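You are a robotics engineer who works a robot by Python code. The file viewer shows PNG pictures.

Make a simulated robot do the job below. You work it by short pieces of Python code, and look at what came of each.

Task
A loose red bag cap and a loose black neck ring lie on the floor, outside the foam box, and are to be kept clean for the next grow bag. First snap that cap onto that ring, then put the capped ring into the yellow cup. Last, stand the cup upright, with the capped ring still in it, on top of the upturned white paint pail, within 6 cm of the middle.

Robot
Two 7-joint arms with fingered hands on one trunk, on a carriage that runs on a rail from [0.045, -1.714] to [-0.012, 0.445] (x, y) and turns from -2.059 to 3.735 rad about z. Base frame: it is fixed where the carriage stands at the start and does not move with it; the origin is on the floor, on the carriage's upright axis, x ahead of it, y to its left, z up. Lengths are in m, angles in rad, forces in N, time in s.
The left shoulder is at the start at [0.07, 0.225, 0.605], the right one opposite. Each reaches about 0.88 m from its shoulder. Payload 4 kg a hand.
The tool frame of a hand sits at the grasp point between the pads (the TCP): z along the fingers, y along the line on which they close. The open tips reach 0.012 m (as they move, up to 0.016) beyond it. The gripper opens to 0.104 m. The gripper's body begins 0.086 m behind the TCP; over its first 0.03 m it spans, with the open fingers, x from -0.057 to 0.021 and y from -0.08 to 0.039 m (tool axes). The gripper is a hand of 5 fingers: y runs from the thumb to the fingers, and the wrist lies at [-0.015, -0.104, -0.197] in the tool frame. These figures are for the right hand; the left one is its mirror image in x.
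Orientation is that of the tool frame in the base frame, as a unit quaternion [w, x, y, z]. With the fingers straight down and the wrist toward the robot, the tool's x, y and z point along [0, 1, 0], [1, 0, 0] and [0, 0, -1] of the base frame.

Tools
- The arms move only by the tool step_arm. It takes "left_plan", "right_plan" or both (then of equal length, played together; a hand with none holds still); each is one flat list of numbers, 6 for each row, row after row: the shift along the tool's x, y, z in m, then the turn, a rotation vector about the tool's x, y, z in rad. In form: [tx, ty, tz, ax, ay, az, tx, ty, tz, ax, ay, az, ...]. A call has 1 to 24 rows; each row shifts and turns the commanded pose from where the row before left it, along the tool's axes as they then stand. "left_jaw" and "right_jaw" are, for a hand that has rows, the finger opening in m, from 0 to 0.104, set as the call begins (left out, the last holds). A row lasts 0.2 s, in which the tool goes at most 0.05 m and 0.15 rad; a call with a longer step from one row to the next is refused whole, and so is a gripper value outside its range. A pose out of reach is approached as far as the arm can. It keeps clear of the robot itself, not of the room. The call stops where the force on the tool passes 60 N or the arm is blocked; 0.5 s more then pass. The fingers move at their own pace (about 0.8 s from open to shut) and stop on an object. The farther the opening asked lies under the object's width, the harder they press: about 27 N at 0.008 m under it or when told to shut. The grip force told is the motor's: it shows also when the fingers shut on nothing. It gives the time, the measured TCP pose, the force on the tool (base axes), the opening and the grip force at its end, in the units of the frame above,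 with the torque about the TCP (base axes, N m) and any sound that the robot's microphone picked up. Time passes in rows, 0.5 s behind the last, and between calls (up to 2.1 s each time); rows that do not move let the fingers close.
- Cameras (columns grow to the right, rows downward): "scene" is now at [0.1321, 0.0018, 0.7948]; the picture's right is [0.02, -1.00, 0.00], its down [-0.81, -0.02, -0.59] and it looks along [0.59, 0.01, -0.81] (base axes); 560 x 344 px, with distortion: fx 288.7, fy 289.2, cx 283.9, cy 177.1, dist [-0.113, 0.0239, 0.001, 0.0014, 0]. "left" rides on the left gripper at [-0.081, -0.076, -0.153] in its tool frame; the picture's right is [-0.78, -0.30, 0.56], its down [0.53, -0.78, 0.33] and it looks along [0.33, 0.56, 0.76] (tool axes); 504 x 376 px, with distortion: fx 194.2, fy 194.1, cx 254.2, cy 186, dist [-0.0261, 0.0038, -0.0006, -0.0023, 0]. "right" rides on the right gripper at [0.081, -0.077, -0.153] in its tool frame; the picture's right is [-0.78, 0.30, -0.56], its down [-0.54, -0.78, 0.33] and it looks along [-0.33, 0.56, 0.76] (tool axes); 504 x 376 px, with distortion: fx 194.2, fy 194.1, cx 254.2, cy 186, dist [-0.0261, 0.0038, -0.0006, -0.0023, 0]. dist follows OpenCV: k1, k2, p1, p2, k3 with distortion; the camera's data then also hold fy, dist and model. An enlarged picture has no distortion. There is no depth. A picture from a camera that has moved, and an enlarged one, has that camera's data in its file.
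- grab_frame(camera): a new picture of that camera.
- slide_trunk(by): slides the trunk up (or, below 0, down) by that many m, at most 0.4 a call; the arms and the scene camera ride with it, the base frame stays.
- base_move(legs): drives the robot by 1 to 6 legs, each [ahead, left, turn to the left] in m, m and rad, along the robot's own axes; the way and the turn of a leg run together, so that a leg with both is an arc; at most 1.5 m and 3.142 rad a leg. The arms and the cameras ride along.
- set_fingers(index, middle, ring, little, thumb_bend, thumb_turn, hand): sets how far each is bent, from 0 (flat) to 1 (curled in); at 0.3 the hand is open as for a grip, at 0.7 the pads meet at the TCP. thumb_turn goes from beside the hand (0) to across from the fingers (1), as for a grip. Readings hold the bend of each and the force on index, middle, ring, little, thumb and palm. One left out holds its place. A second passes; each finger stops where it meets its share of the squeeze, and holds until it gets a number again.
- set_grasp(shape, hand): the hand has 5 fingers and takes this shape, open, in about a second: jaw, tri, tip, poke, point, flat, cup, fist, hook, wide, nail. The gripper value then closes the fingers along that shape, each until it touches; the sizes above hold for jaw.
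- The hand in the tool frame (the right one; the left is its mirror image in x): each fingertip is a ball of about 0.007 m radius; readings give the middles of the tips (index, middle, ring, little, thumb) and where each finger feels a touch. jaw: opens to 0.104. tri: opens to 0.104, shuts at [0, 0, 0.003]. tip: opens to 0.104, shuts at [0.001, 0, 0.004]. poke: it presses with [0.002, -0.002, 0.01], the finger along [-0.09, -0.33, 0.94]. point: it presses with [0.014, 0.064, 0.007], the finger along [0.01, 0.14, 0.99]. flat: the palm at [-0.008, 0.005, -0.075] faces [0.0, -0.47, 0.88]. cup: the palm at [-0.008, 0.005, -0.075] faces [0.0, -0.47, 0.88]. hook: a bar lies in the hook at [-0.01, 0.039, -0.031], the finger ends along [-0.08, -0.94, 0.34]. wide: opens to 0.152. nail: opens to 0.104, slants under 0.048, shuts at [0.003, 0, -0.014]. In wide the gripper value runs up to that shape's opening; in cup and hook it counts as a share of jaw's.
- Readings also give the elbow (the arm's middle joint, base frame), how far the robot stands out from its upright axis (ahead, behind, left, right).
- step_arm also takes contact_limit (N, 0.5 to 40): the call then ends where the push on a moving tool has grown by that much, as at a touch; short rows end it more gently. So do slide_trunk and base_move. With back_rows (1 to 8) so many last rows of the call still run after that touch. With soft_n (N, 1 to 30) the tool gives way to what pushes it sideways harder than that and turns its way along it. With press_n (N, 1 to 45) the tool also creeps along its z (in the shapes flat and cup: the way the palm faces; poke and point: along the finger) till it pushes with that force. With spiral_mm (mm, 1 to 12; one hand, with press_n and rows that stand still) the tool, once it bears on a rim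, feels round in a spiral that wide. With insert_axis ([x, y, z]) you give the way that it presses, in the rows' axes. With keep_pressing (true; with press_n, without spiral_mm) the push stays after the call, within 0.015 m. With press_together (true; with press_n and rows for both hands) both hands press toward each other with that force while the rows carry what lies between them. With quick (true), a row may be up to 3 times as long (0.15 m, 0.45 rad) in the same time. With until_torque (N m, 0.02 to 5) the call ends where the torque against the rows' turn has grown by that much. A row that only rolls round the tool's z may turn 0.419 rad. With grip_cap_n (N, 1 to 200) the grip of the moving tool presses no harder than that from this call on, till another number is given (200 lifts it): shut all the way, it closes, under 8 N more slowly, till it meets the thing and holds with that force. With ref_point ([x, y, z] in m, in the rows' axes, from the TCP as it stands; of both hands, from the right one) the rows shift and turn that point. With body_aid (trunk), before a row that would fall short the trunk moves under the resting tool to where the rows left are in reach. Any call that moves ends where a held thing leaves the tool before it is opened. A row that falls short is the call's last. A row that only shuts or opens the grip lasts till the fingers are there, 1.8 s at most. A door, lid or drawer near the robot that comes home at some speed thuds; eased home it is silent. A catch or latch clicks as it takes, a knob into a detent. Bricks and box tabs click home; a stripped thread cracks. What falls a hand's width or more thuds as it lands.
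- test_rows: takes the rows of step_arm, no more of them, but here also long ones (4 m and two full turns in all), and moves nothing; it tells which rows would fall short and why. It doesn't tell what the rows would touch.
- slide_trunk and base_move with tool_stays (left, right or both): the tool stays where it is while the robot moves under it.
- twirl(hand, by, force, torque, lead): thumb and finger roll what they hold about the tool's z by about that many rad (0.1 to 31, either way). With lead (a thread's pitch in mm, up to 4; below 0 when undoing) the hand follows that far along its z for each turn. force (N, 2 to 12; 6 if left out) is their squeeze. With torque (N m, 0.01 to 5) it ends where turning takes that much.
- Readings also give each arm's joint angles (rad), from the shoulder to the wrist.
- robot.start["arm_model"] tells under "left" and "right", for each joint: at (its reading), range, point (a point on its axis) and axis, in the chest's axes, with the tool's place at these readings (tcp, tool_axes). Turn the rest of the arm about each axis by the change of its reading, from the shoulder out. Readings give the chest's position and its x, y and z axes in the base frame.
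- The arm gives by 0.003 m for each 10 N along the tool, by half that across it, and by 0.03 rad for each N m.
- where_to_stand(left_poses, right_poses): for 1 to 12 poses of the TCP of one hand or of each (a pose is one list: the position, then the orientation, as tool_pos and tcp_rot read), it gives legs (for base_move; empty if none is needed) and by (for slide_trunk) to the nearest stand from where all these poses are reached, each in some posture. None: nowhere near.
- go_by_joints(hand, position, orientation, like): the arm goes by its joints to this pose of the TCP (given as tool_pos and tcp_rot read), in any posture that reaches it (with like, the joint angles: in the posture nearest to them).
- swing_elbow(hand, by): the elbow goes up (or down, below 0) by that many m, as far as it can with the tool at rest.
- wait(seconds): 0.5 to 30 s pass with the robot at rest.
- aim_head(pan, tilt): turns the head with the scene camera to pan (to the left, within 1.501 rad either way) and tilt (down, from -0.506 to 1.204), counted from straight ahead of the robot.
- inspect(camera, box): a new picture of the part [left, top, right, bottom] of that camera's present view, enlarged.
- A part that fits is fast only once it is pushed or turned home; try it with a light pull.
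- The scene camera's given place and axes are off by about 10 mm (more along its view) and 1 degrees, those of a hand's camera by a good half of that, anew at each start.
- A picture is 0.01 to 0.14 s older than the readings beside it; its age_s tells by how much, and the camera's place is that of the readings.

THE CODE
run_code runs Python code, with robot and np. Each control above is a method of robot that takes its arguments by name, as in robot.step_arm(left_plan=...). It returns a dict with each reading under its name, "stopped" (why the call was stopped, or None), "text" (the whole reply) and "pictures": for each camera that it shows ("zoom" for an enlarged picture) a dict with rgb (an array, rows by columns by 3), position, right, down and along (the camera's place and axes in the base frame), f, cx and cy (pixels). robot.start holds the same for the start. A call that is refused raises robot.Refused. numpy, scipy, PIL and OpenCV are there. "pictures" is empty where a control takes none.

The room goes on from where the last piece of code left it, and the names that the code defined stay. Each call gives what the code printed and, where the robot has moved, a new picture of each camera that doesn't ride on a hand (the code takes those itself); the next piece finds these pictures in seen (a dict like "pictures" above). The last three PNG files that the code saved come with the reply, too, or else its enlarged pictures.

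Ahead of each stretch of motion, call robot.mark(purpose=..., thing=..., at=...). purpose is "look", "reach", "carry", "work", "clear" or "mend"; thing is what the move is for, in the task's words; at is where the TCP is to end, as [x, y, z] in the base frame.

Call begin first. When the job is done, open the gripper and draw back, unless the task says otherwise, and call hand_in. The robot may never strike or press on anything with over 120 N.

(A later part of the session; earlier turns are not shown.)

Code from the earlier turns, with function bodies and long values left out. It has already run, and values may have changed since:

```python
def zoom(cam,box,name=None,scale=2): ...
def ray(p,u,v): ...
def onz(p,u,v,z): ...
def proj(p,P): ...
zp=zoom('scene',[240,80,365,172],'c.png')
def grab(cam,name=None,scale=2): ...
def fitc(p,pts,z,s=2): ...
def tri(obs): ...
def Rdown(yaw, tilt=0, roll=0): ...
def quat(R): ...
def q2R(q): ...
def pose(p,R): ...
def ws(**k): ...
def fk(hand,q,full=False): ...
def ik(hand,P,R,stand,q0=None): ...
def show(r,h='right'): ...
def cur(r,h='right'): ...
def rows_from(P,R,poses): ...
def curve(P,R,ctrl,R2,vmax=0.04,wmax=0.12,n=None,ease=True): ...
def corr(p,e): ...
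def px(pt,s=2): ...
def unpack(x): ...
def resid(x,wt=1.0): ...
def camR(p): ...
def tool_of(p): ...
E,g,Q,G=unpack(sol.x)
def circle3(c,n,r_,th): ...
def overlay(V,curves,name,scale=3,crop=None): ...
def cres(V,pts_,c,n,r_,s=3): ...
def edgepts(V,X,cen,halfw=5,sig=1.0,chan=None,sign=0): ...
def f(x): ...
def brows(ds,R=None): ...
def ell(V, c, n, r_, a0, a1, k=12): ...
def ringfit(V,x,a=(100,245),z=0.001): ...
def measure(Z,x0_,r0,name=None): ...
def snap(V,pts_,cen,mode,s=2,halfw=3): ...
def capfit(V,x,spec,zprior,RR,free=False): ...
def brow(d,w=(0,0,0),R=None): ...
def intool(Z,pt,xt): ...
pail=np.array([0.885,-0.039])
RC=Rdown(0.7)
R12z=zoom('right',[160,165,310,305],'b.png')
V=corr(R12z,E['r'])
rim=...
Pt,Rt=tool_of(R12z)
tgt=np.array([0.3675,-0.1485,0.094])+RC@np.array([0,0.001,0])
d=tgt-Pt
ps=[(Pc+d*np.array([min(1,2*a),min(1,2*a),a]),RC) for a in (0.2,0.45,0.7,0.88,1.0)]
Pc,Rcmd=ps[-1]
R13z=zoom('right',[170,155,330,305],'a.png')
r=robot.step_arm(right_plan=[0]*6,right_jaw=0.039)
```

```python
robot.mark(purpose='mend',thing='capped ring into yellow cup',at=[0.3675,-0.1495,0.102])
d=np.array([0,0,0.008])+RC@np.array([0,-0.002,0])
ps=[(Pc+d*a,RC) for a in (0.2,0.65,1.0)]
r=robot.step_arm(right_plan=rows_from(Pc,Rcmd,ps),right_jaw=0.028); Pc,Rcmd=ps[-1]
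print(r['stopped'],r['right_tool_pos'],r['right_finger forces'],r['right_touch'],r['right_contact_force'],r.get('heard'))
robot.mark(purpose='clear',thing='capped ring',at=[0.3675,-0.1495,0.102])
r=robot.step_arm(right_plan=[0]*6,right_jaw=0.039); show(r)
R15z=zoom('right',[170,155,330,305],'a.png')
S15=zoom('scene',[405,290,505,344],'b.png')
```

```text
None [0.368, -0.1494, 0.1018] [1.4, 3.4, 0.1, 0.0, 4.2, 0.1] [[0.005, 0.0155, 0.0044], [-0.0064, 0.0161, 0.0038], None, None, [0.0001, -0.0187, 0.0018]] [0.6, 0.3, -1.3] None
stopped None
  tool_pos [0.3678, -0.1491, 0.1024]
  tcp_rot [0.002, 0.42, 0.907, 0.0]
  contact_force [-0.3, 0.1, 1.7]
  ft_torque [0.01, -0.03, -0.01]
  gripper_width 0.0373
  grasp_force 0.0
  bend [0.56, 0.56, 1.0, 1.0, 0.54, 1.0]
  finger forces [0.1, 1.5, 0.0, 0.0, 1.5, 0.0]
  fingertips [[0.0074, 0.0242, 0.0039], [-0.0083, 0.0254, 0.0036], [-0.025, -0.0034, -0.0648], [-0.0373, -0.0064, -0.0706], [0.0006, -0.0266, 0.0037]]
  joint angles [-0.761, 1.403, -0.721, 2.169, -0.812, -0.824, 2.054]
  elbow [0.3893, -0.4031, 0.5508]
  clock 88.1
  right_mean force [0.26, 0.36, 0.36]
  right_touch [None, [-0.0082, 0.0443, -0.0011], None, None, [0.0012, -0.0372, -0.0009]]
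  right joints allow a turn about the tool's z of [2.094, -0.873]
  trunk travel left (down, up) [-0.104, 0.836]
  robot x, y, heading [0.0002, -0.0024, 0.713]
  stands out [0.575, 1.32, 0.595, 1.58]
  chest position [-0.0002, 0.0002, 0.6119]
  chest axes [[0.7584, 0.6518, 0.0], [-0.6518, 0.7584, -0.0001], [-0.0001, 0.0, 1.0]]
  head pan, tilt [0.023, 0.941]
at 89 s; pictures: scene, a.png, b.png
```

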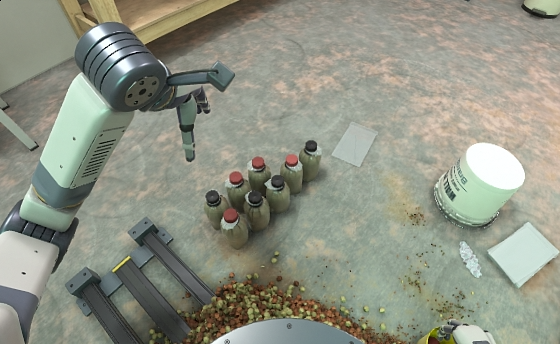

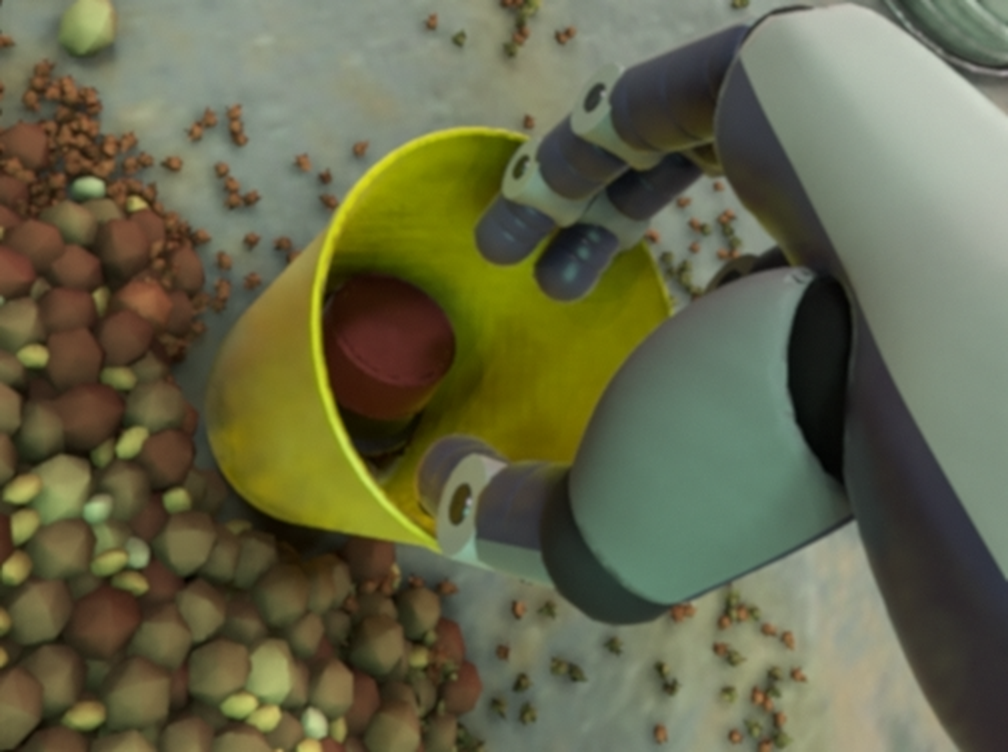

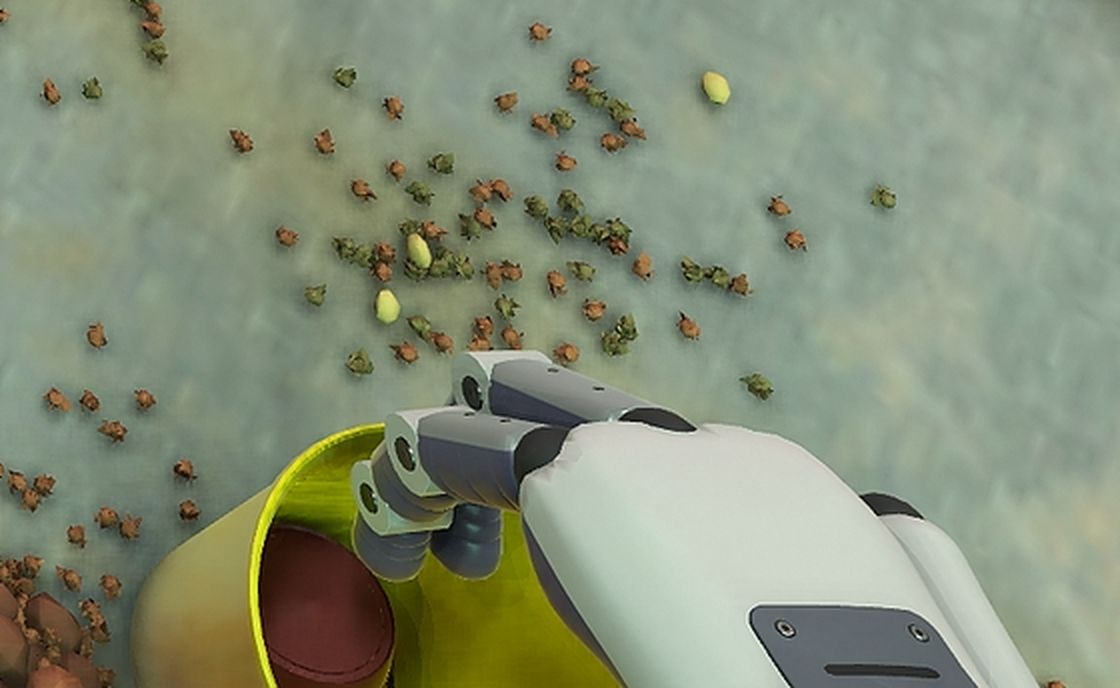

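```python
d=np.array([0,0,0.024])
ps=[(Pc+d*a,RC) for a in (0.15,0.6,1.0)]
robot.mark(purpose='clear',thing='capped ring',at=[0.368,-0.149,0.126])
r=robot.step_arm(right_plan=rows_from(Pc,Rcmd,ps),right_jaw=0.034); Pc,Rcmd=ps[-1]; show(r)
R16z=zoom('right',[165,160,315,300],'a.png')
R16y=zoom('right',[185,195,255,255],'c.png')
S16=zoom('scene',[405,290,505,344],'b.png')
```

```text
stopped stopped in row 3 (right hand): the held thing left the tool; the commanded pose is now the measured one
  tool_pos [0.3669, -0.1487, 0.1112]
  tcp_rot [0.002, 0.42, 0.907, -0.001]
  contact_force [0.8, 0.2, 0.9]
  ft_torque [-0.01, -0.02, -0.01]
  gripper_width 0.0314
  grasp_force 0.0
  bend [0.57, 0.57, 0.96, 0.97, 0.58, 1.0]
  finger forces [0.0, 0.1, 0.0, 0.0, 0.0, 0.1]
  fingertips [[0.0074, 0.0242, 0.0039], [-0.0089, 0.0222, 0.0047], [-0.0251, -0.0074, -0.0564], [-0.0361, -0.008, -0.0624], [0.0005, -0.0256, 0.0028]]
  joint angles [-0.775, 1.433, -0.719, 2.201, -0.806, -0.846, 2.061]
  elbow [0.3961, -0.4017, 0.5591]
  clock 90.2
  right joints allow a turn about the tool's z of [2.094, -0.873]
  trunk travel left (down, up) [-0.108, 0.832]
  robot x, y, heading [0.0003, -0.0024, 0.713]
  stands out [0.576, 1.32, 0.595, 1.58]
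  chest position [-0.0002, 0.0003, 0.6119]
  chest axes [[0.7584, 0.6518, -0.0001], [-0.6518, 0.7584, -0.0002], [-0.0001, 0.0002, 1.0]]
  head pan, tilt [0.023, 0.941]
  stopped in row 3 (right hand) the held thing left the tool; the commanded pose is now the measured one
at 92 s; pictures: scene, a.png, c.png, b.png
```

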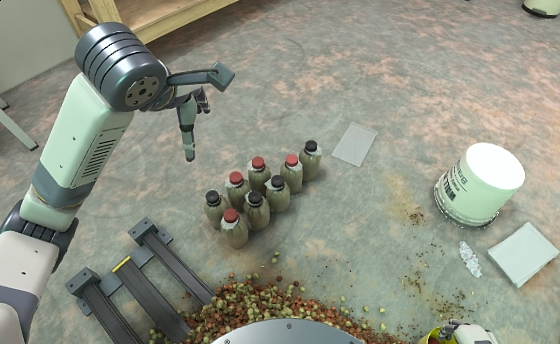

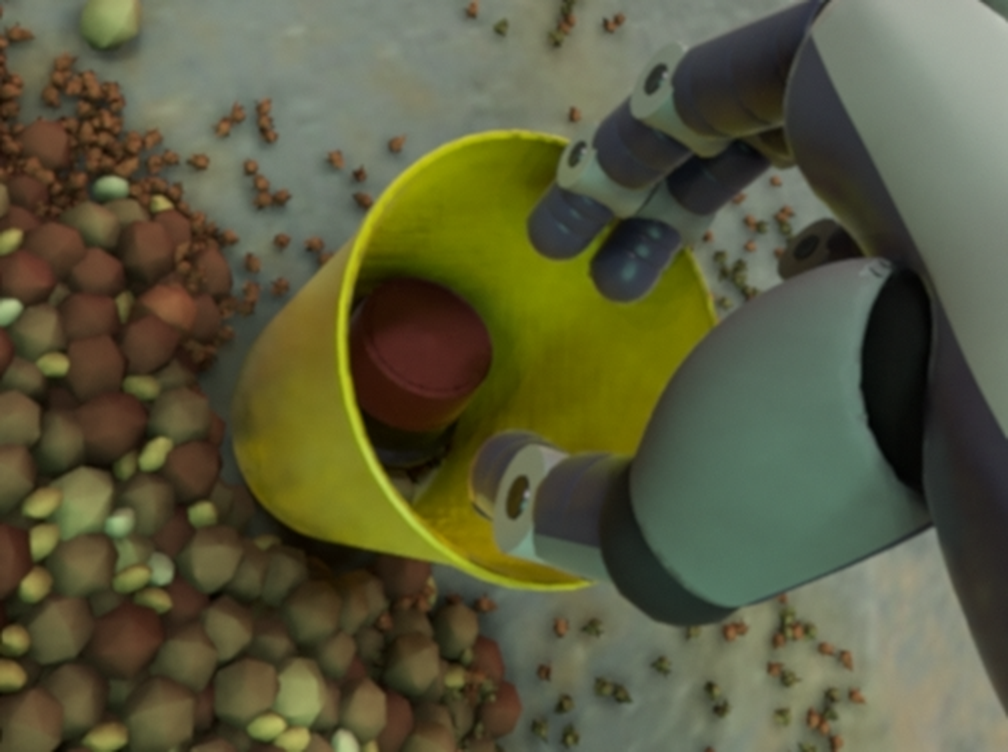

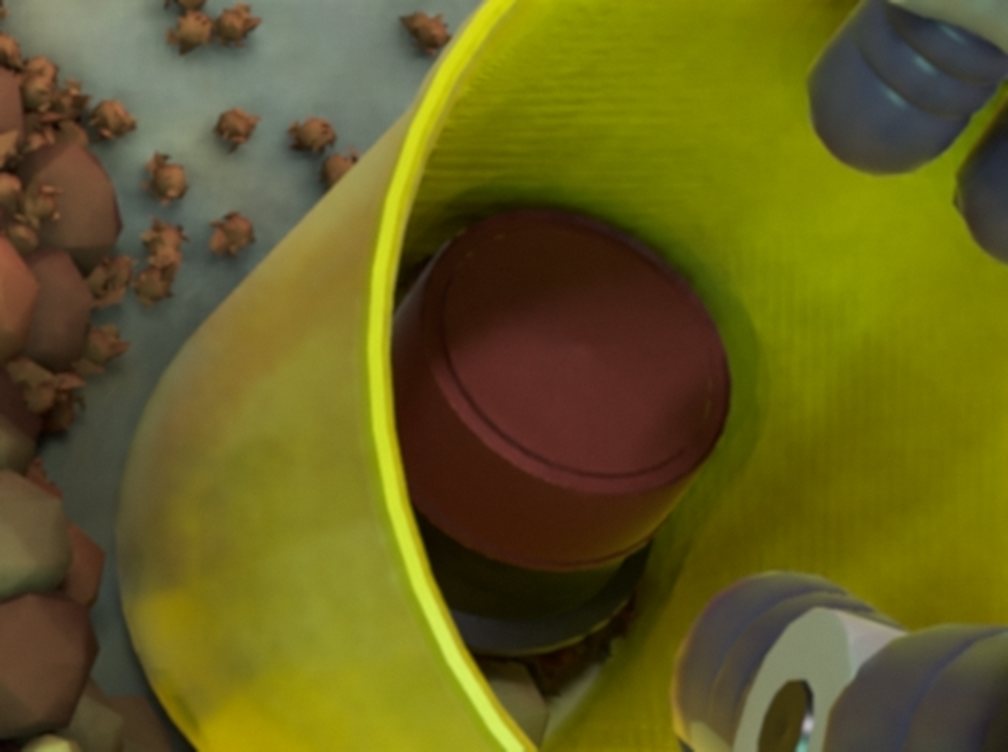

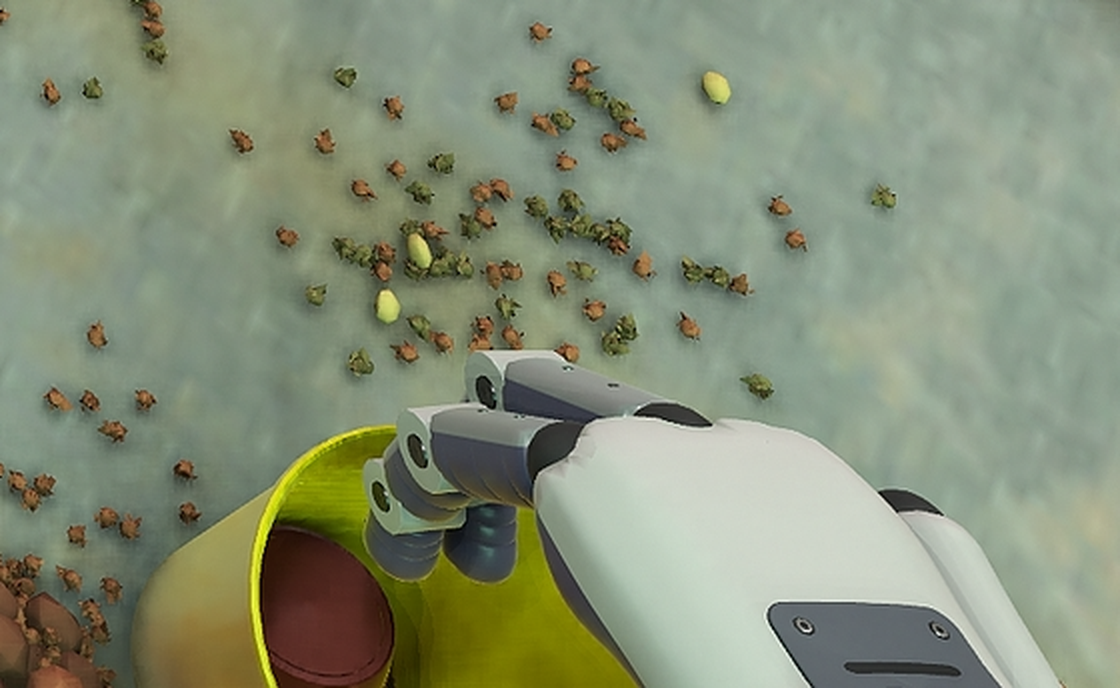

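```python
V=corr(R16z,E['r'])
rim=[(336,345),(350,255),(385,190),(440,146),(505,129),(560,138),(705,285),(717,320),(345,410),(380,485),(440,552),(500,584),(560,590),(595,582)]
cf=fitc(V,rim,0.101); print(cf)
Pm,Rm=cur(r); Pt,Rt=tool_of(R16z); print(Pm,Pt)
cupc=cf[0][:2]+(Pm-Pt)[:2]*0.5
Pc,Rcmd=Pm,Rm
up=np.array([*cupc,0.127])
ps=[(Pc+(up-Pc)*a,RC) for a in (0.5,1.0)]
r=robot.step_arm(right_plan=rows_from(Pc,Rcmd,ps)); Pc,Rcmd=ps[-1]
print(r['stopped'],r['right_tool_pos'])
gp=np.array([*cupc,0.083])
robot.mark(purpose='reach',thing='yellow cup',at=[float(v) for v in gp])
ps=[(up+[0,0,dz],RC) for dz in (0,-0.001,-0.004,-0.012,-0.026,-0.038,-0.044)]
r=robot.step_arm(right_plan=rows_from(Pc,Rcmd,ps),right_jaw=0.104,contact_limit=3); Pc,Rcmd=ps[-1]; show(r)
R17z=zoom('right',[160,140,340,330],'a.png')
S17=zoom('scene',[405,290,505,344],'b.png')
```

```text
(array([ 0.3706, -0.1471,  0.0454]), np.float64(0.0003))
[ 0.3669 -0.1487  0.1112] [ 0.3665 -0.1475  0.1114]
None [0.3713, -0.1482, 0.1259]
stopped None
  tool_pos [0.3714, -0.1477, 0.0802]
  tcp_rot [0.001, 0.42, 0.907, -0.001]
  contact_force [-0.5, 0.3, 0.2]
  ft_torque [-0.01, 0.03, -0.02]
  gripper_width 0.104
  grasp_force 0.1
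  bend [0.28, 0.3, 0.95, 0.96, 0.3, 0.98]
  finger forces [0.1, 0.0, 0.0, 0.1, 0.4, 0.0]
  fingertips [[0.0094, 0.0616, 0.0016], [-0.0084, 0.0593, 0.0043], [-0.0248, -0.0072, -0.0553], [-0.0361, -0.008, -0.0624], [-0.0003, -0.0598, 0.0011]]
  joint angles [-0.747, 1.36, -0.709, 2.128, -0.803, -0.785, 2.026]
  elbow [0.3809, -0.4044, 0.5311]
  clock 98.4
  right_touch [None, None, None, None, [0.002, -0.043, -0.022]]
  right joints allow a turn about the tool's z of [2.269, -0.698]
  trunk travel left (down, up) [-0.1, 0.84]
  robot x, y, heading [0.0002, -0.0024, 0.713]
  stands out [0.575, 1.32, 0.595, 1.58]
  chest position [-0.0002, 0.0012, 0.6039]
  chest axes [[0.7584, 0.6518, 0.0], [-0.6518, 0.7584, -0.0001], [-0.0001, 0.0, 1.0]]
  head pan, tilt [0.023, 0.941]
at 99 s; pictures: scene, a.png, b.png
```

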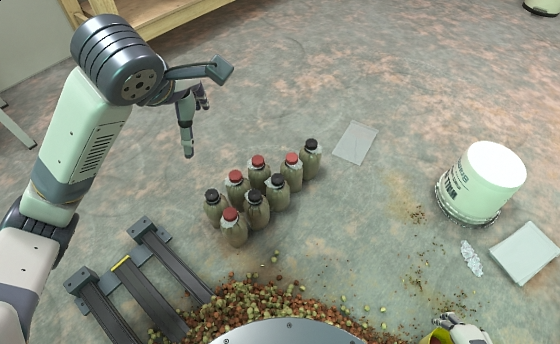

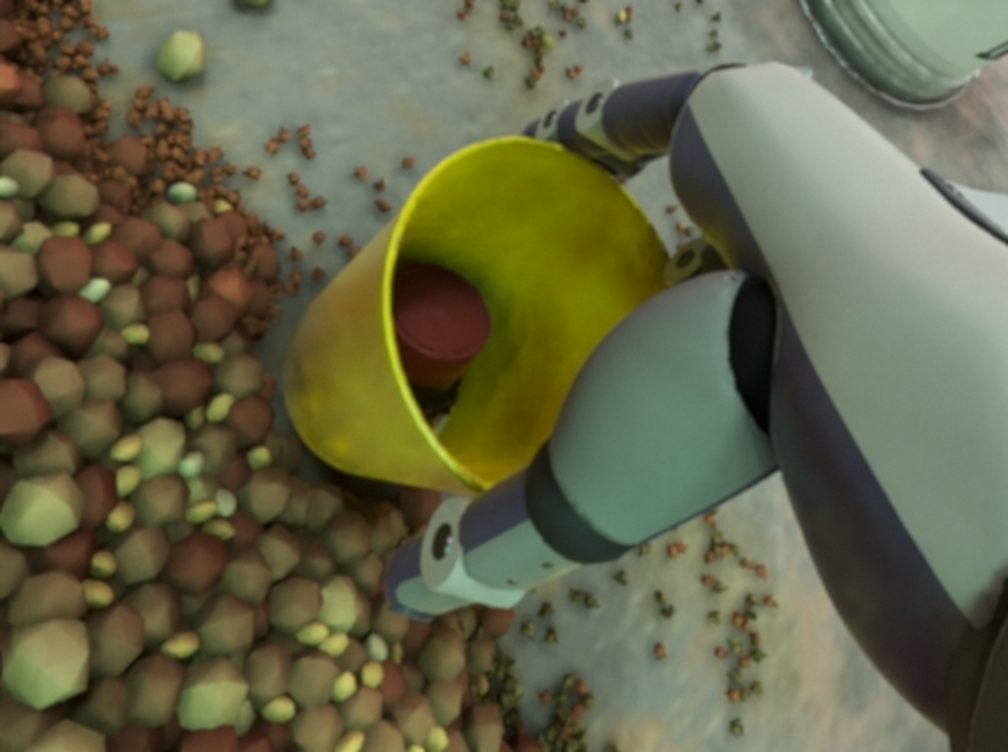

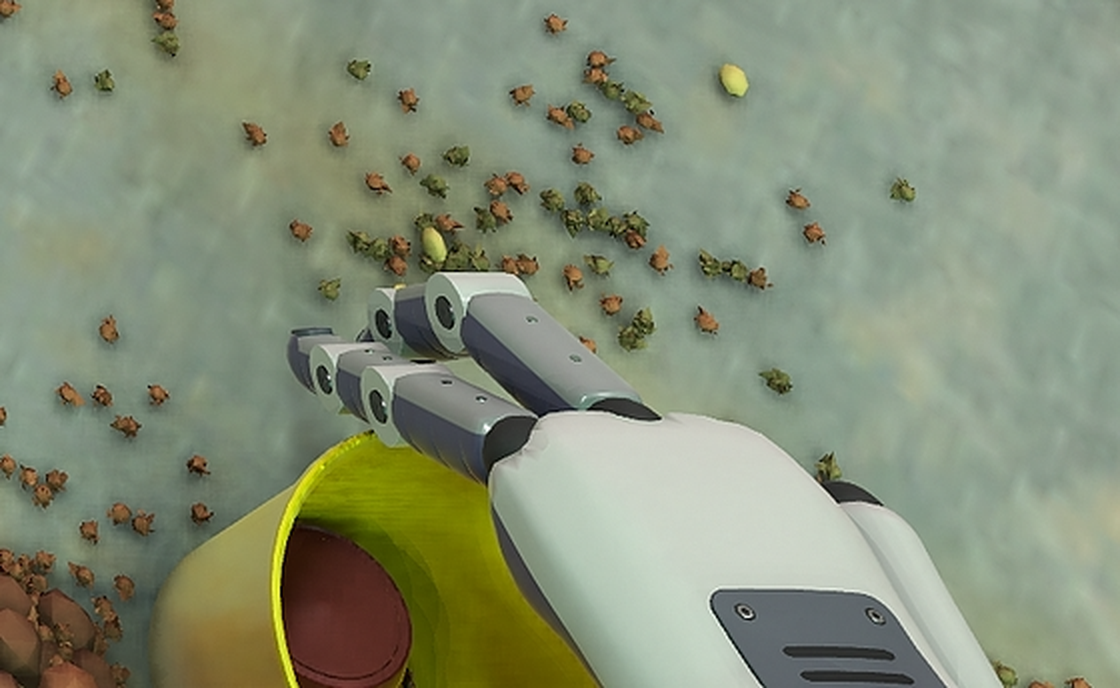

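```python
print('idx DIP',intool(R17z,(549,125),0.017),'PIP',intool(R17z,(593,108),0.017),'thumb IP',intool(R17z,(442,541),0.010))
ps=[(Pc+[0,0,dz],RC) for dz in (0.005,0.0095)]
robot.mark(purpose='reach',thing='yellow cup',at=[0.371,-0.148,0.090])
rows=rows_from(Pc,Rcmd,ps)+[0]*6*5
r=robot.step_arm(right_plan=rows,right_jaw=0.070,grip_cap_n=12); Pc,Rcmd=ps[-1]; show(r)
R18z=zoom('right',[160,140,340,330],'a.png')
S18=zoom('scene',[405,290,505,344],'b.png')
```

```text
idx DIP [ 0.017   0.0514 -0.0155] PIP [ 0.017   0.0459 -0.0366] thumb IP [ 0.01   -0.0558 -0.021 ]
stopped None
  tool_pos [0.372, -0.147, 0.092]
  tcp_rot [0.002, 0.42, 0.907, -0.001]
  contact_force [-0.5, -0.1, 0.4]
  ft_torque [0.02, 0.0, 0.02]
  gripper_width 0.0797
  grasp_force 11.8
  bend [0.38, 0.4, 1.0, 1.0, 0.41, 0.99]
  finger forces [9.2, 3.1, 0.1, 0.0, 12.5, 0.0]
  fingertips [[0.0092, 0.0484, 0.0036], [-0.0083, 0.0469, 0.0039], [-0.0252, -0.0068, -0.0632], [-0.0362, -0.0067, -0.0677], [-0.0011, -0.0448, 0.0032]]
  joint angles [-0.764, 1.395, -0.705, 2.161, -0.801, -0.81, 2.042]
  elbow [0.3877, -0.4014, 0.5425]
  clock 101.1
  right_mean force [-0.02, -0.25, -0.5]
  right_touch [[0.0104, 0.044, -0.0202], [-0.0069, 0.0405, 0.0036], None, None, [-0.0003, -0.0415, -0.0187]]
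  right joints allow a turn about the tool's z of [2.094, -0.873]
  trunk travel left (down, up) [-0.1, 0.84]
  robot x, y, heading [0.0002, -0.0024, 0.713]
  stands out [0.576, 1.32, 0.595, 1.58]
  chest position [-0.0001, 0.0012, 0.6039]
  chest axes [[0.7584, 0.6518, 0.0], [-0.6518, 0.7584, 0.0], [0.0, 0.0, 1.0]]
  head pan, tilt [0.023, 0.941]
at 102 s; pictures: scene, a.png, b.png
```

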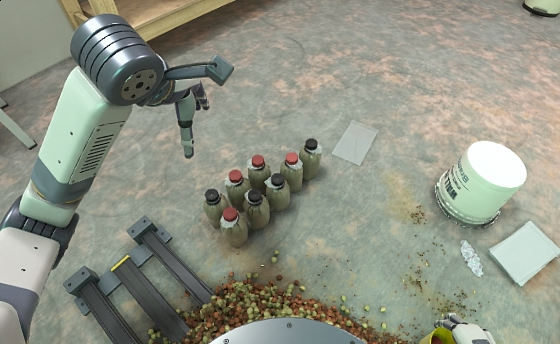

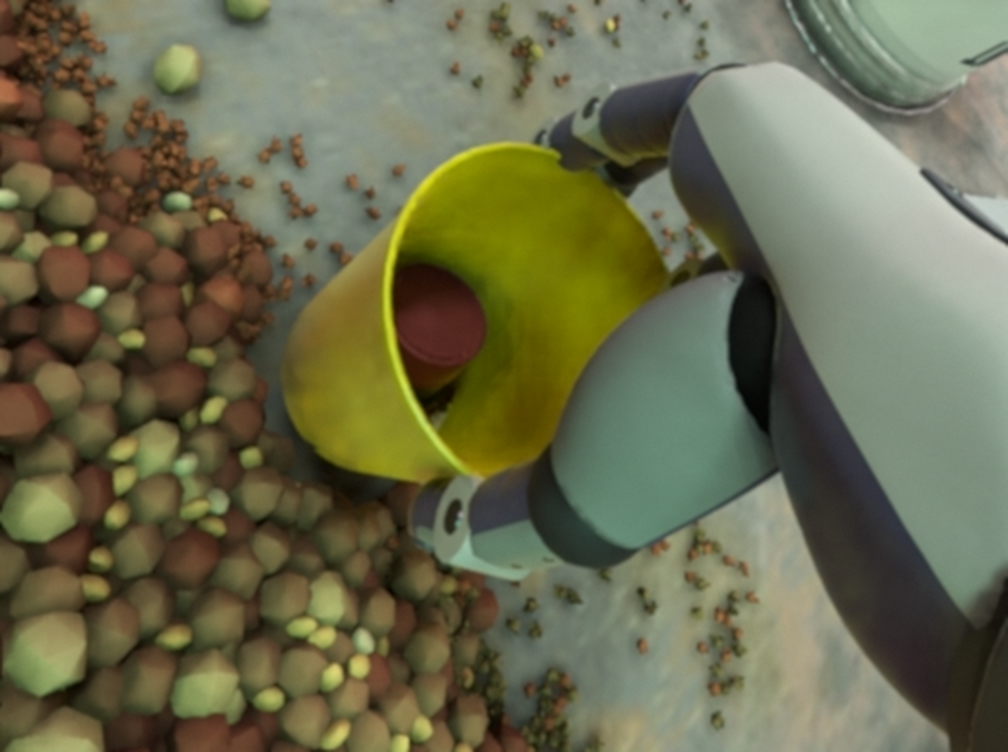

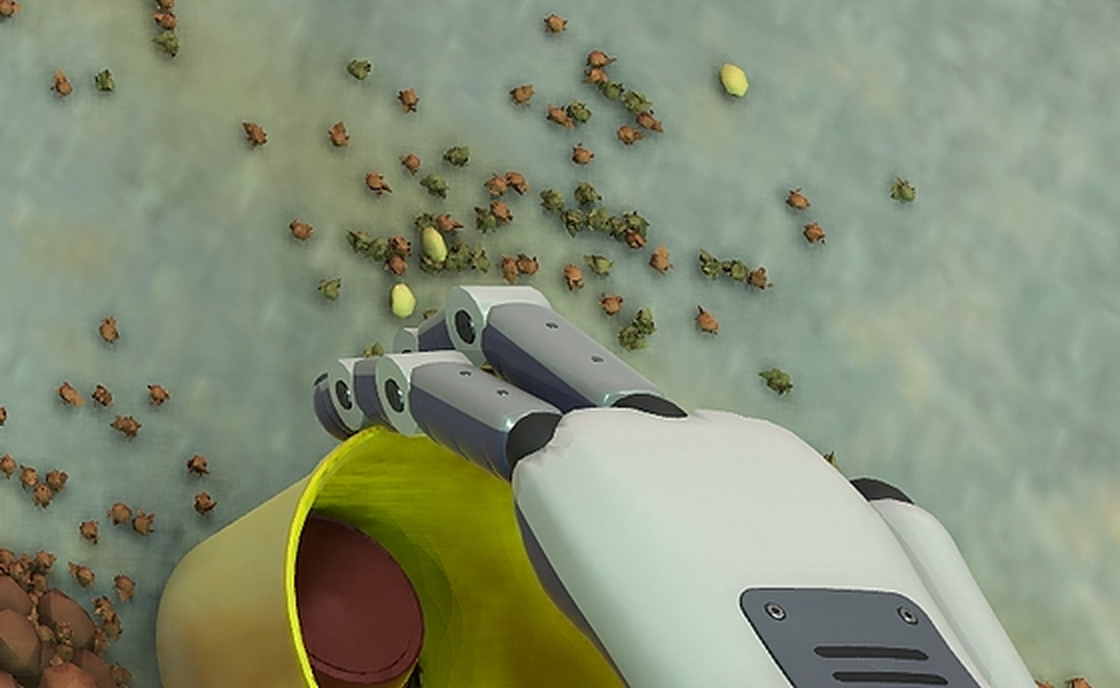

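```python
V=corr(R18z,E['r'])
rim=[(383,300),(392,240),(420,185),(460,153),(505,142),(550,149),(645,228),(668,272),(392,360),(420,425),(460,470)]
for z in (0.108,0.112,0.116): print(z,fitc(V,rim,z))
print('base',fitc(V,[(281,380),(290,420),(315,455),(290,340)],0.011))
RP=Rdown(0.3)
hov=np.array([*pail,0.295])
ps=curve(Pc,Rcmd,[[0.385,-0.145,0.21],[0.66,-0.085,0.39],hov],RP,vmax=0.038)
print(len(ps)); print(np.array([q[0] for q in ps]))
rows=rows_from(Pc,Rcmd,ps)
print(robot.test_rows(right_plan=rows)['text'])
```

```text
0.108 (array([ 0.3717, -0.1469,  0.0443]), np.float64(0.0003))
0.112 (array([ 0.3685, -0.1465,  0.043 ]), np.float64(0.0003))
0.116 (array([ 0.3653, -0.1462,  0.0418]), np.float64(0.0003))
base (array([ 0.3674, -0.1478,  0.0306]), np.float64(0.0001))
22
[[ 0.3734 -0.1472  0.1057]
 [ 0.3793 -0.1459  0.1223]
 [ 0.3892 -0.1438  0.1413]
 [ 0.4031 -0.1408  0.1615]
 [ 0.421  -0.137   0.1824]
 [ 0.4425 -0.1324  0.2032]
 [ 0.4671 -0.1271  0.2235]
 [ 0.4945 -0.1212  0.2428]
 [ 0.5242 -0.1148  0.2607]
 [ 0.5559 -0.1081  0.2768]
 [ 0.5889 -0.101   0.2908]
 [ 0.6228 -0.0938  0.3023]
 [ 0.657  -0.0866  0.3113]
 [ 0.691  -0.0794  0.3175]
 [ 0.7241 -0.0724  0.3209]
 [ 0.7557 -0.0658  0.3216]
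 [ 0.7853 -0.0596  0.32  ]
 [ 0.8122 -0.054   0.3163]
 [ 0.836  -0.0491  0.3113]
 [ 0.8563 -0.0449  0.3056]
 [ 0.8727 -0.0415  0.2999]
 [ 0.885  -0.039   0.295 ]]
every row is in reach
right fingertips at the last pose, as now bent (base frame): [[0.93, -0.017, 0.29], [0.932, -0.035, 0.29], [0.889, -0.065, 0.359], [0.891, -0.077, 0.364], [0.842, -0.054, 0.291]]
at 105 s; pictures: scene
```

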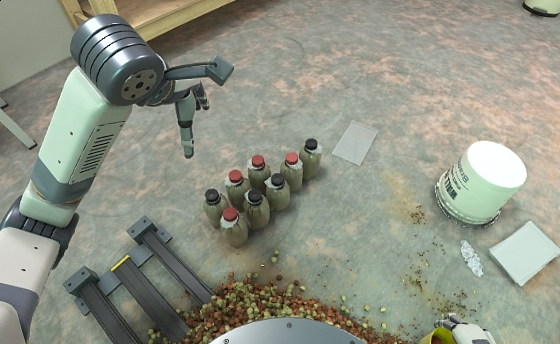

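```python
hov=np.array([*pail,0.303])
ps=curve(Pc,Rcmd,[[0.380,-0.146,0.22],[0.66,-0.085,0.395],hov],RP,vmax=0.038)
rows=rows_from(Pc,Rcmd,ps); print(len(ps))
robot.mark(purpose='carry',thing='yellow cup with capped ring',at=[float(v) for v in hov])
r=robot.step_arm(right_plan=rows); Pc,Rcmd=ps[-1]; show(r)
R19z=zoom('right',[130,130,340,330],'a.png')
S19=zoom('scene',[430,105,560,235],'b.png')
S19b=zoom('scene',[405,290,505,344],'c.png')
```

```text
22
stopped None
  tool_pos [0.8851, -0.0378, 0.3009]
  tcp_rot [0.0, 0.596, 0.803, 0.0]
  contact_force [0.3, 0.2, -0.1]
  ft_torque [0.0, 0.01, 0.0]
  gripper_width 0.0794
  grasp_force 11.9
  bend [0.39, 0.4, 1.0, 1.0, 0.4, 0.99]
  finger forces [9.3, 3.2, 0.0, 0.0, 12.4, 0.0]
  fingertips [[0.008, 0.0476, 0.0048], [-0.0089, 0.046, 0.0042], [-0.0252, -0.0036, -0.0652], [-0.037, -0.006, -0.0702], [0.0001, -0.0469, 0.0028]]
  joint angles [0.817, 0.915, -0.443, 0.979, 0.812, -1.056, 0.215]
  elbow [0.5023, -0.2175, 0.4735]
  clock 111.3
  right_touch [[0.0097, 0.0436, -0.0202], [-0.0087, 0.0424, 0.004], None, None, [0.0, -0.0421, -0.0186]]
  right joints allow a turn about the tool's z of [1.396, -0.698]
  trunk travel left (down, up) [-0.1, 0.84]
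  robot x, y, heading [0.0003, -0.0024, 0.713]
  stands out [0.713, 1.32, 0.595, 1.58]
  chest position [-0.0009, 0.0007, 0.6059]
  chest axes [[0.7584, 0.6518, 0.0], [-0.6518, 0.7584, 0.0001], [0.0, 0.0, 1.0]]
  head pan, tilt [0.023, 0.941]
at 113 s; pictures: scene, a.png, b.png, c.png
```

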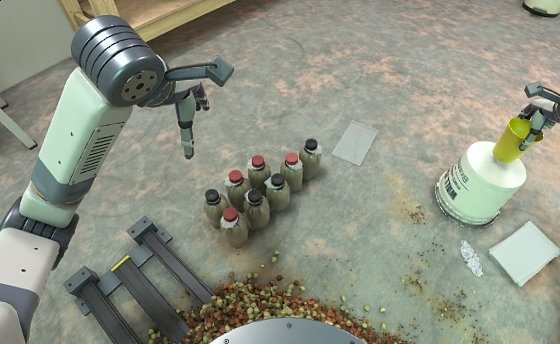

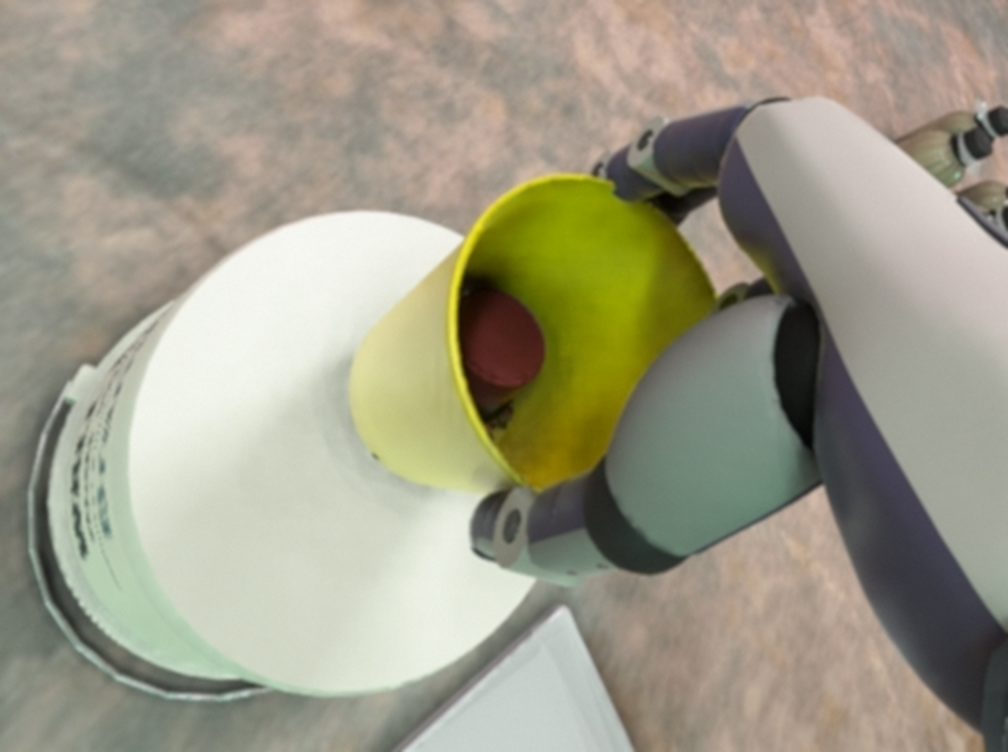

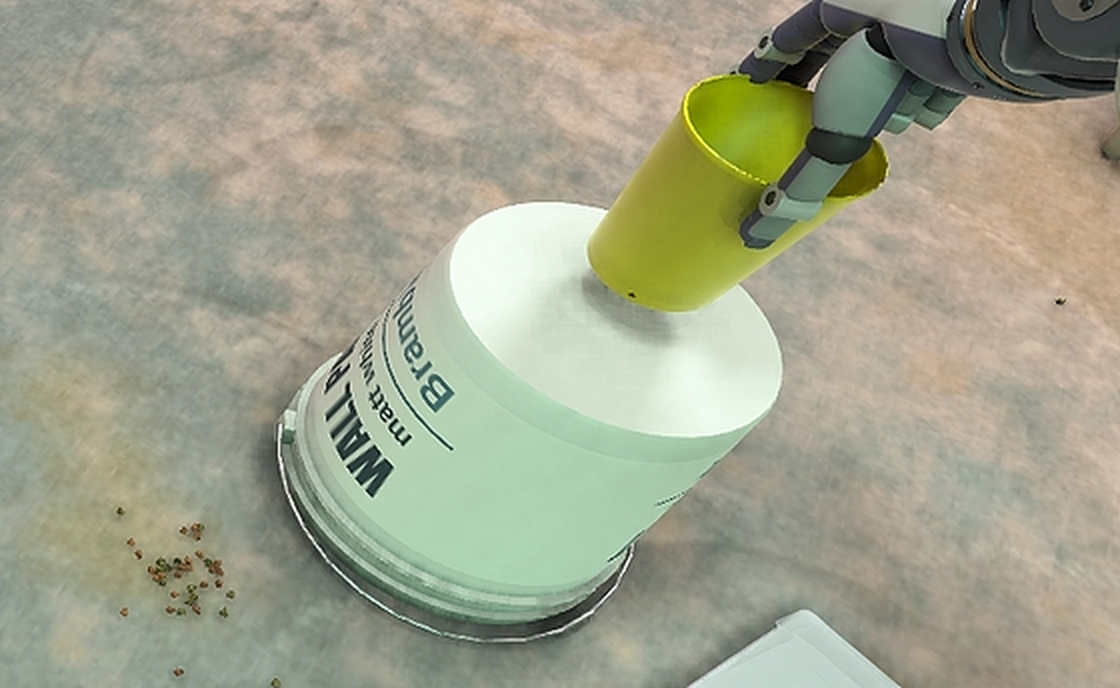

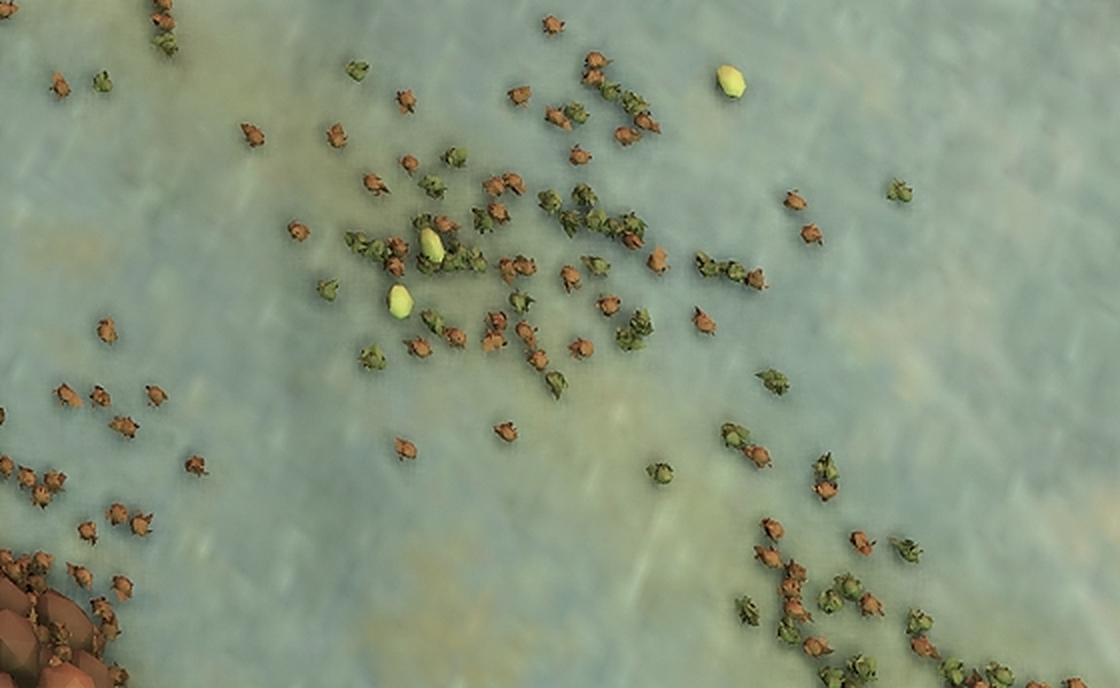

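```python
V=corr(R19z,E['r']); Vs=corr(S19,E['s'])
pr=[(130,450),(150,360),(190,290),(270,230),(360,210),(440,222),(150,545),(215,645),(320,695),(430,670),(520,600)]
pS=[(449,262),(475,220),(545,202),(600,208),(760,312),(781,368),(760,416),(680,436),(560,402),(475,330)]
for z in (0.18,0.19,0.2): print(z,fitc(V,pr,z),fitc(Vs,pS,z),fitc(corr(zp,E['s']),[(357,185),(748,190),(552,61),(555,317)],z)[0])
cb=[(348,390),(358,435),(380,465),(420,484),(356,352)]
cS=[(587,250),(600,277),(632,299),(675,311),(703,307)]
for z in (0.205,0.213,0.22): print('cup base',z,fitc(V,cb,z),fitc(Vs,cS,z))
rim=[(448,320),(457,265),(482,215),(520,183),(565,173),(600,178),(695,250),(716,293),(455,380),(482,438),(525,484)]
for z in (0.31,0.314,0.318): print('rim',z,fitc(V,rim,z),fitc(Vs,[(682,105),(697,83),(730,74),(888,170),(877,143),(865,195),(700,148),(750,182)],z))
```

```text
0.18 (array([ 0.8814, -0.0406,  0.0894]), np.float64(0.0019)) (array([ 0.8864, -0.0378,  0.0864]), np.float64(0.0013)) [ 0.8859 -0.0398  0.0868]
0.19 (array([ 0.8781, -0.0385,  0.0862]), np.float64(0.0018)) (array([ 0.8737, -0.0357,  0.085 ]), np.float64(0.0013)) [ 0.8738 -0.0391  0.0854]
0.2 (array([ 0.8747, -0.0364,  0.0831]), np.float64(0.0017)) (array([ 0.861 , -0.0336,  0.0836]), np.float64(0.0013)) [ 0.8616 -0.0384  0.084 ]
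cup base 0.205 (array([ 0.8934, -0.0402,  0.0344]), np.float64(0.0001)) (array([ 0.9047, -0.0388,  0.0334]), np.float64(0.0005))
cup base 0.213 (array([ 0.8901, -0.0383,  0.0334]), np.float64(0.0001)) (array([ 0.8938, -0.037 ,  0.033 ]), np.float64(0.0005))
cup base 0.22 (array([ 0.8872, -0.0367,  0.0325]), np.float64(0.0001)) (array([ 0.8844, -0.0355,  0.0326]), np.float64(0.0005))
rim 0.31 (array([ 0.8947, -0.0418,  0.0467]), np.float64(0.0005)) (array([ 0.8977, -0.0382,  0.0457]), np.float64(0.0007))
rim 0.314 (array([ 0.8919, -0.0402,  0.0455]), np.float64(0.0005)) (array([ 0.8912, -0.0371,  0.0453]), np.float64(0.0007))
rim 0.318 (array([ 0.8891, -0.0387,  0.0443]), np.float64(0.0005)) (array([ 0.8847, -0.036 ,  0.0449]), np.float64(0.0007))
at 113 s; pictures: none, as the robot has not moved
```

```python
ds=[[-0.004,0,-0.005],[-0.004,-0.0005,-0.007],[-0.002,-0.0005,-0.007]]+[[0,0,-0.003]]*7
robot.mark(purpose='carry',thing='yellow cup onto white paint pail',at=[0.875,-0.039,0.272])
r=robot.step_arm(right_plan=brows(ds,RP),contact_limit=2.5); show(r)
S20=zoom('scene',[430,105,560,235],'b.png')
R20z=zoom('right',[130,130,340,330],'a.png')
```

```text
stopped stopped in row 8 (right hand): the force on the tool changed by as much as was asked; the commanded pose now lies on the row's line, as far along as the tool got
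  tool_pos [0.8758, -0.0407, 0.2724]
  tcp_rot [0.001, 0.596, 0.803, 0.0]
  contact_force [-1.4, 0.2, 0.7]
  ft_torque [-0.02, 0.0, -0.01]
  gripper_width 0.0785
  grasp_force 12.1
  bend [0.38, 0.4, 1.0, 1.0, 0.41, 0.99]
  finger forces [10.4, 3.8, 0.0, 0.0, 14.5, 0.0]
  fingertips [[0.0091, 0.0481, 0.0042], [-0.009, 0.0461, 0.0053], [-0.0252, -0.0036, -0.0652], [-0.037, -0.006, -0.0702], [0.0005, -0.0454, 0.003]]
  joint angles [0.74, 0.918, -0.433, 1.007, 0.81, -1.007, 0.243]
  elbow [0.4949, -0.224, 0.4569]
  clock 115.8
  right_touch [[0.0093, 0.0436, -0.0194], [-0.0074, 0.0411, 0.0032], None, None, [0.0004, -0.0402, -0.0192]]
  right joints allow a turn about the tool's z of [1.396, -0.698]
  trunk travel left (down, up) [-0.101, 0.839]
  robot x, y, heading [0.0002, -0.0024, 0.713]
  stands out [0.704, 1.32, 0.595, 1.58]
  chest position [-0.001, 0.0007, 0.6059]
  chest axes [[0.7584, 0.6518, 0.0001], [-0.6518, 0.7584, -0.0001], [-0.0001, 0.0, 1.0]]
  head pan, tilt [0.023, 0.941]
  stopped in row 8 (right hand) the force on the tool changed by as much as was asked; the commanded pose now lies on the row's line, as far along as the tool got
at 117 s; pictures: scene, b.png, a.png
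```

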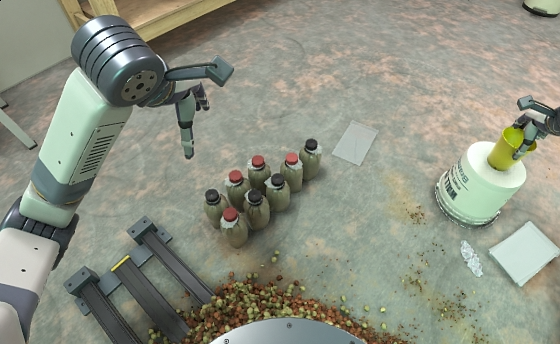

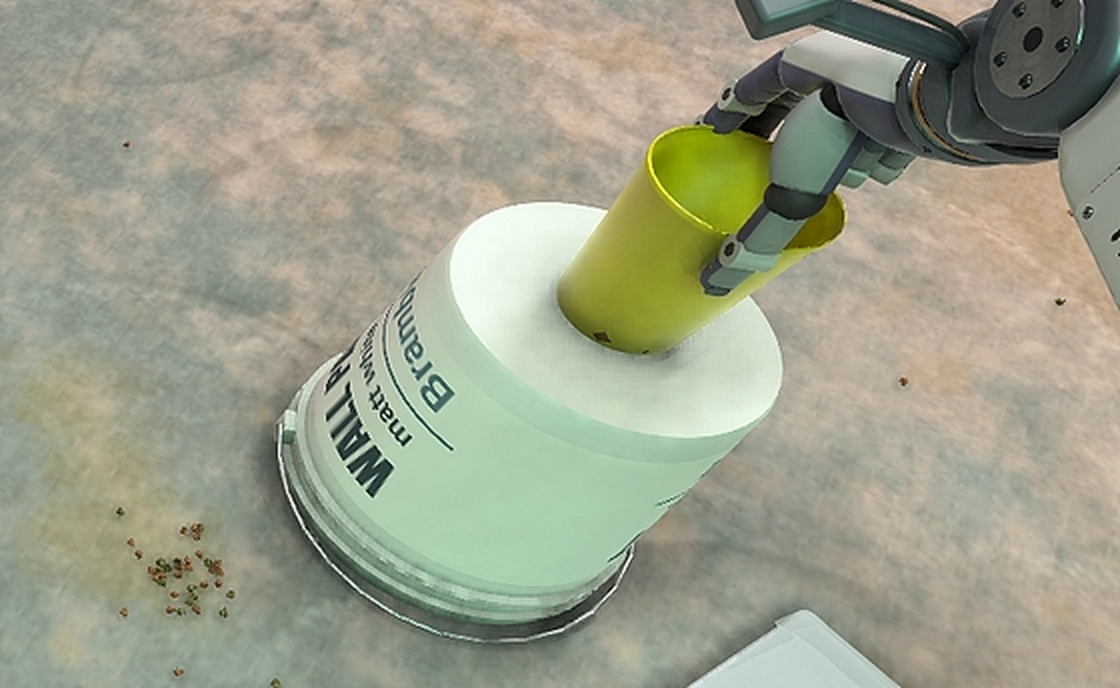

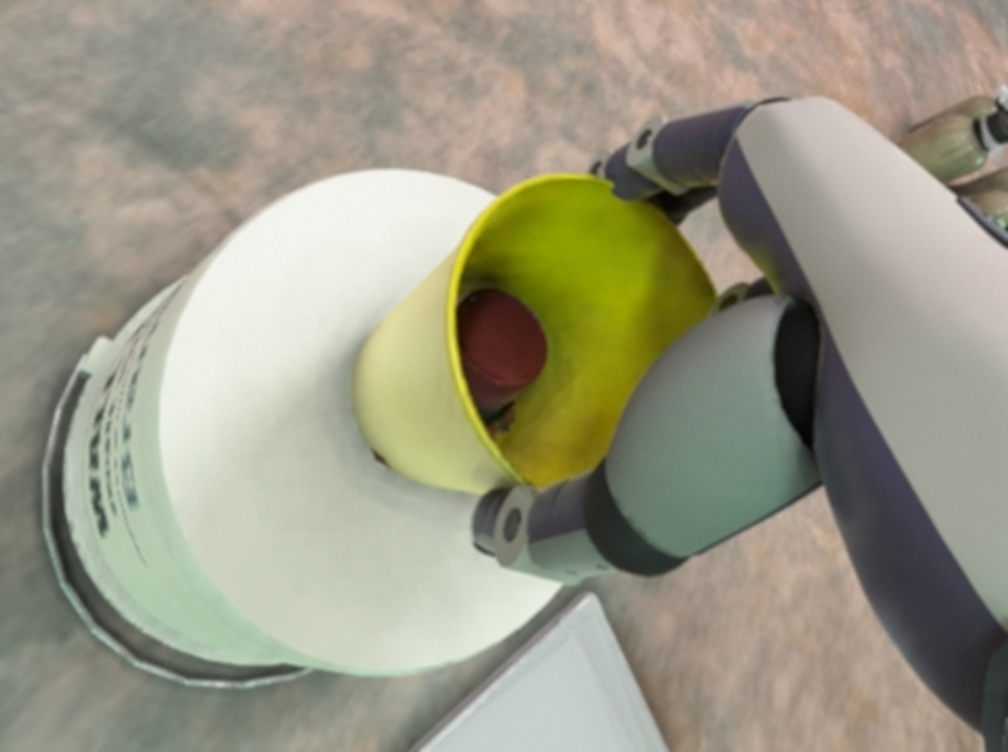

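```python
Pc,Rcmd=np.array(r['right_tool_pos']),RP
end=np.array([0.70,-0.13,0.42])
robot.mark(purpose='clear',thing='yellow cup',at=[float(v) for v in end])
ps=[(Pc,RP)]*3+[(Pc+[0,0,0.006],RP),(Pc+[0,0,0.02],RP),(Pc+[0,0,0.04],RP)]
ps+=curve(ps[-1][0],RP,[Pc+[0,0,0.13],end],Rdown(0.4,0.15),vmax=0.04)
rows=rows_from(Pc,Rcmd,ps); print(len(ps)); t=robot.test_rows(right_plan=rows); print(t['text'])
if 'every row is in reach' in t['text']:
    r=robot.step_arm(right_plan=rows,right_jaw=0.104); show(r)
    S21=zoom('scene',[430,105,560,235],'b.png')
    R21=grab('right','a.png')
```

```text
14
every row is in reach
right fingertips at the last pose, as now bent (base frame): [[0.741, -0.103, 0.425], [0.746, -0.12, 0.424], [0.697, -0.158, 0.485], [0.699, -0.17, 0.49], [0.659, -0.147, 0.412]]
stopped None
  tool_pos [0.6985, -0.1324, 0.4209]
  tcp_rot [0.04, 0.552, 0.83, 0.062]
  contact_force [0.7, 0.4, -0.5]
  ft_torque [-0.01, 0.01, 0.0]
  gripper_width 0.1013
  grasp_force 0.1
  bend [0.32, 0.3, 0.95, 0.96, 0.3, 0.97]
  finger forces [0.0, 0.0, 0.0, 0.0, 0.0, 0.1]
  fingertips [[0.0085, 0.058, 0.0027], [-0.0087, 0.0588, 0.0039], [-0.025, -0.007, -0.0549], [-0.036, -0.0088, -0.0618], [-0.0002, -0.0603, 0.0018]]
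  joint angles [0.408, 2.044, -0.806, 2.002, 1.143, -0.435, 0.949]
  elbow [0.3692, -0.3892, 0.741]
  clock 121.4
  right joints allow a turn about the tool's z of [1.571, 0.0]
  trunk travel left (down, up) [-0.101, 0.839]
  robot x, y, heading [0.0002, -0.0024, 0.713]
  stands out [0.576, 1.32, 0.595, 1.58]
  chest position [0.0008, -0.0013, 0.6067]
  chest axes [[0.7583, 0.6518, -0.0001], [-0.6518, 0.7583, 0.0], [0.0001, 0.0, 1.0]]
  head pan, tilt [0.023, 0.941]
at 122 s; pictures: scene, b.png, a.png
```

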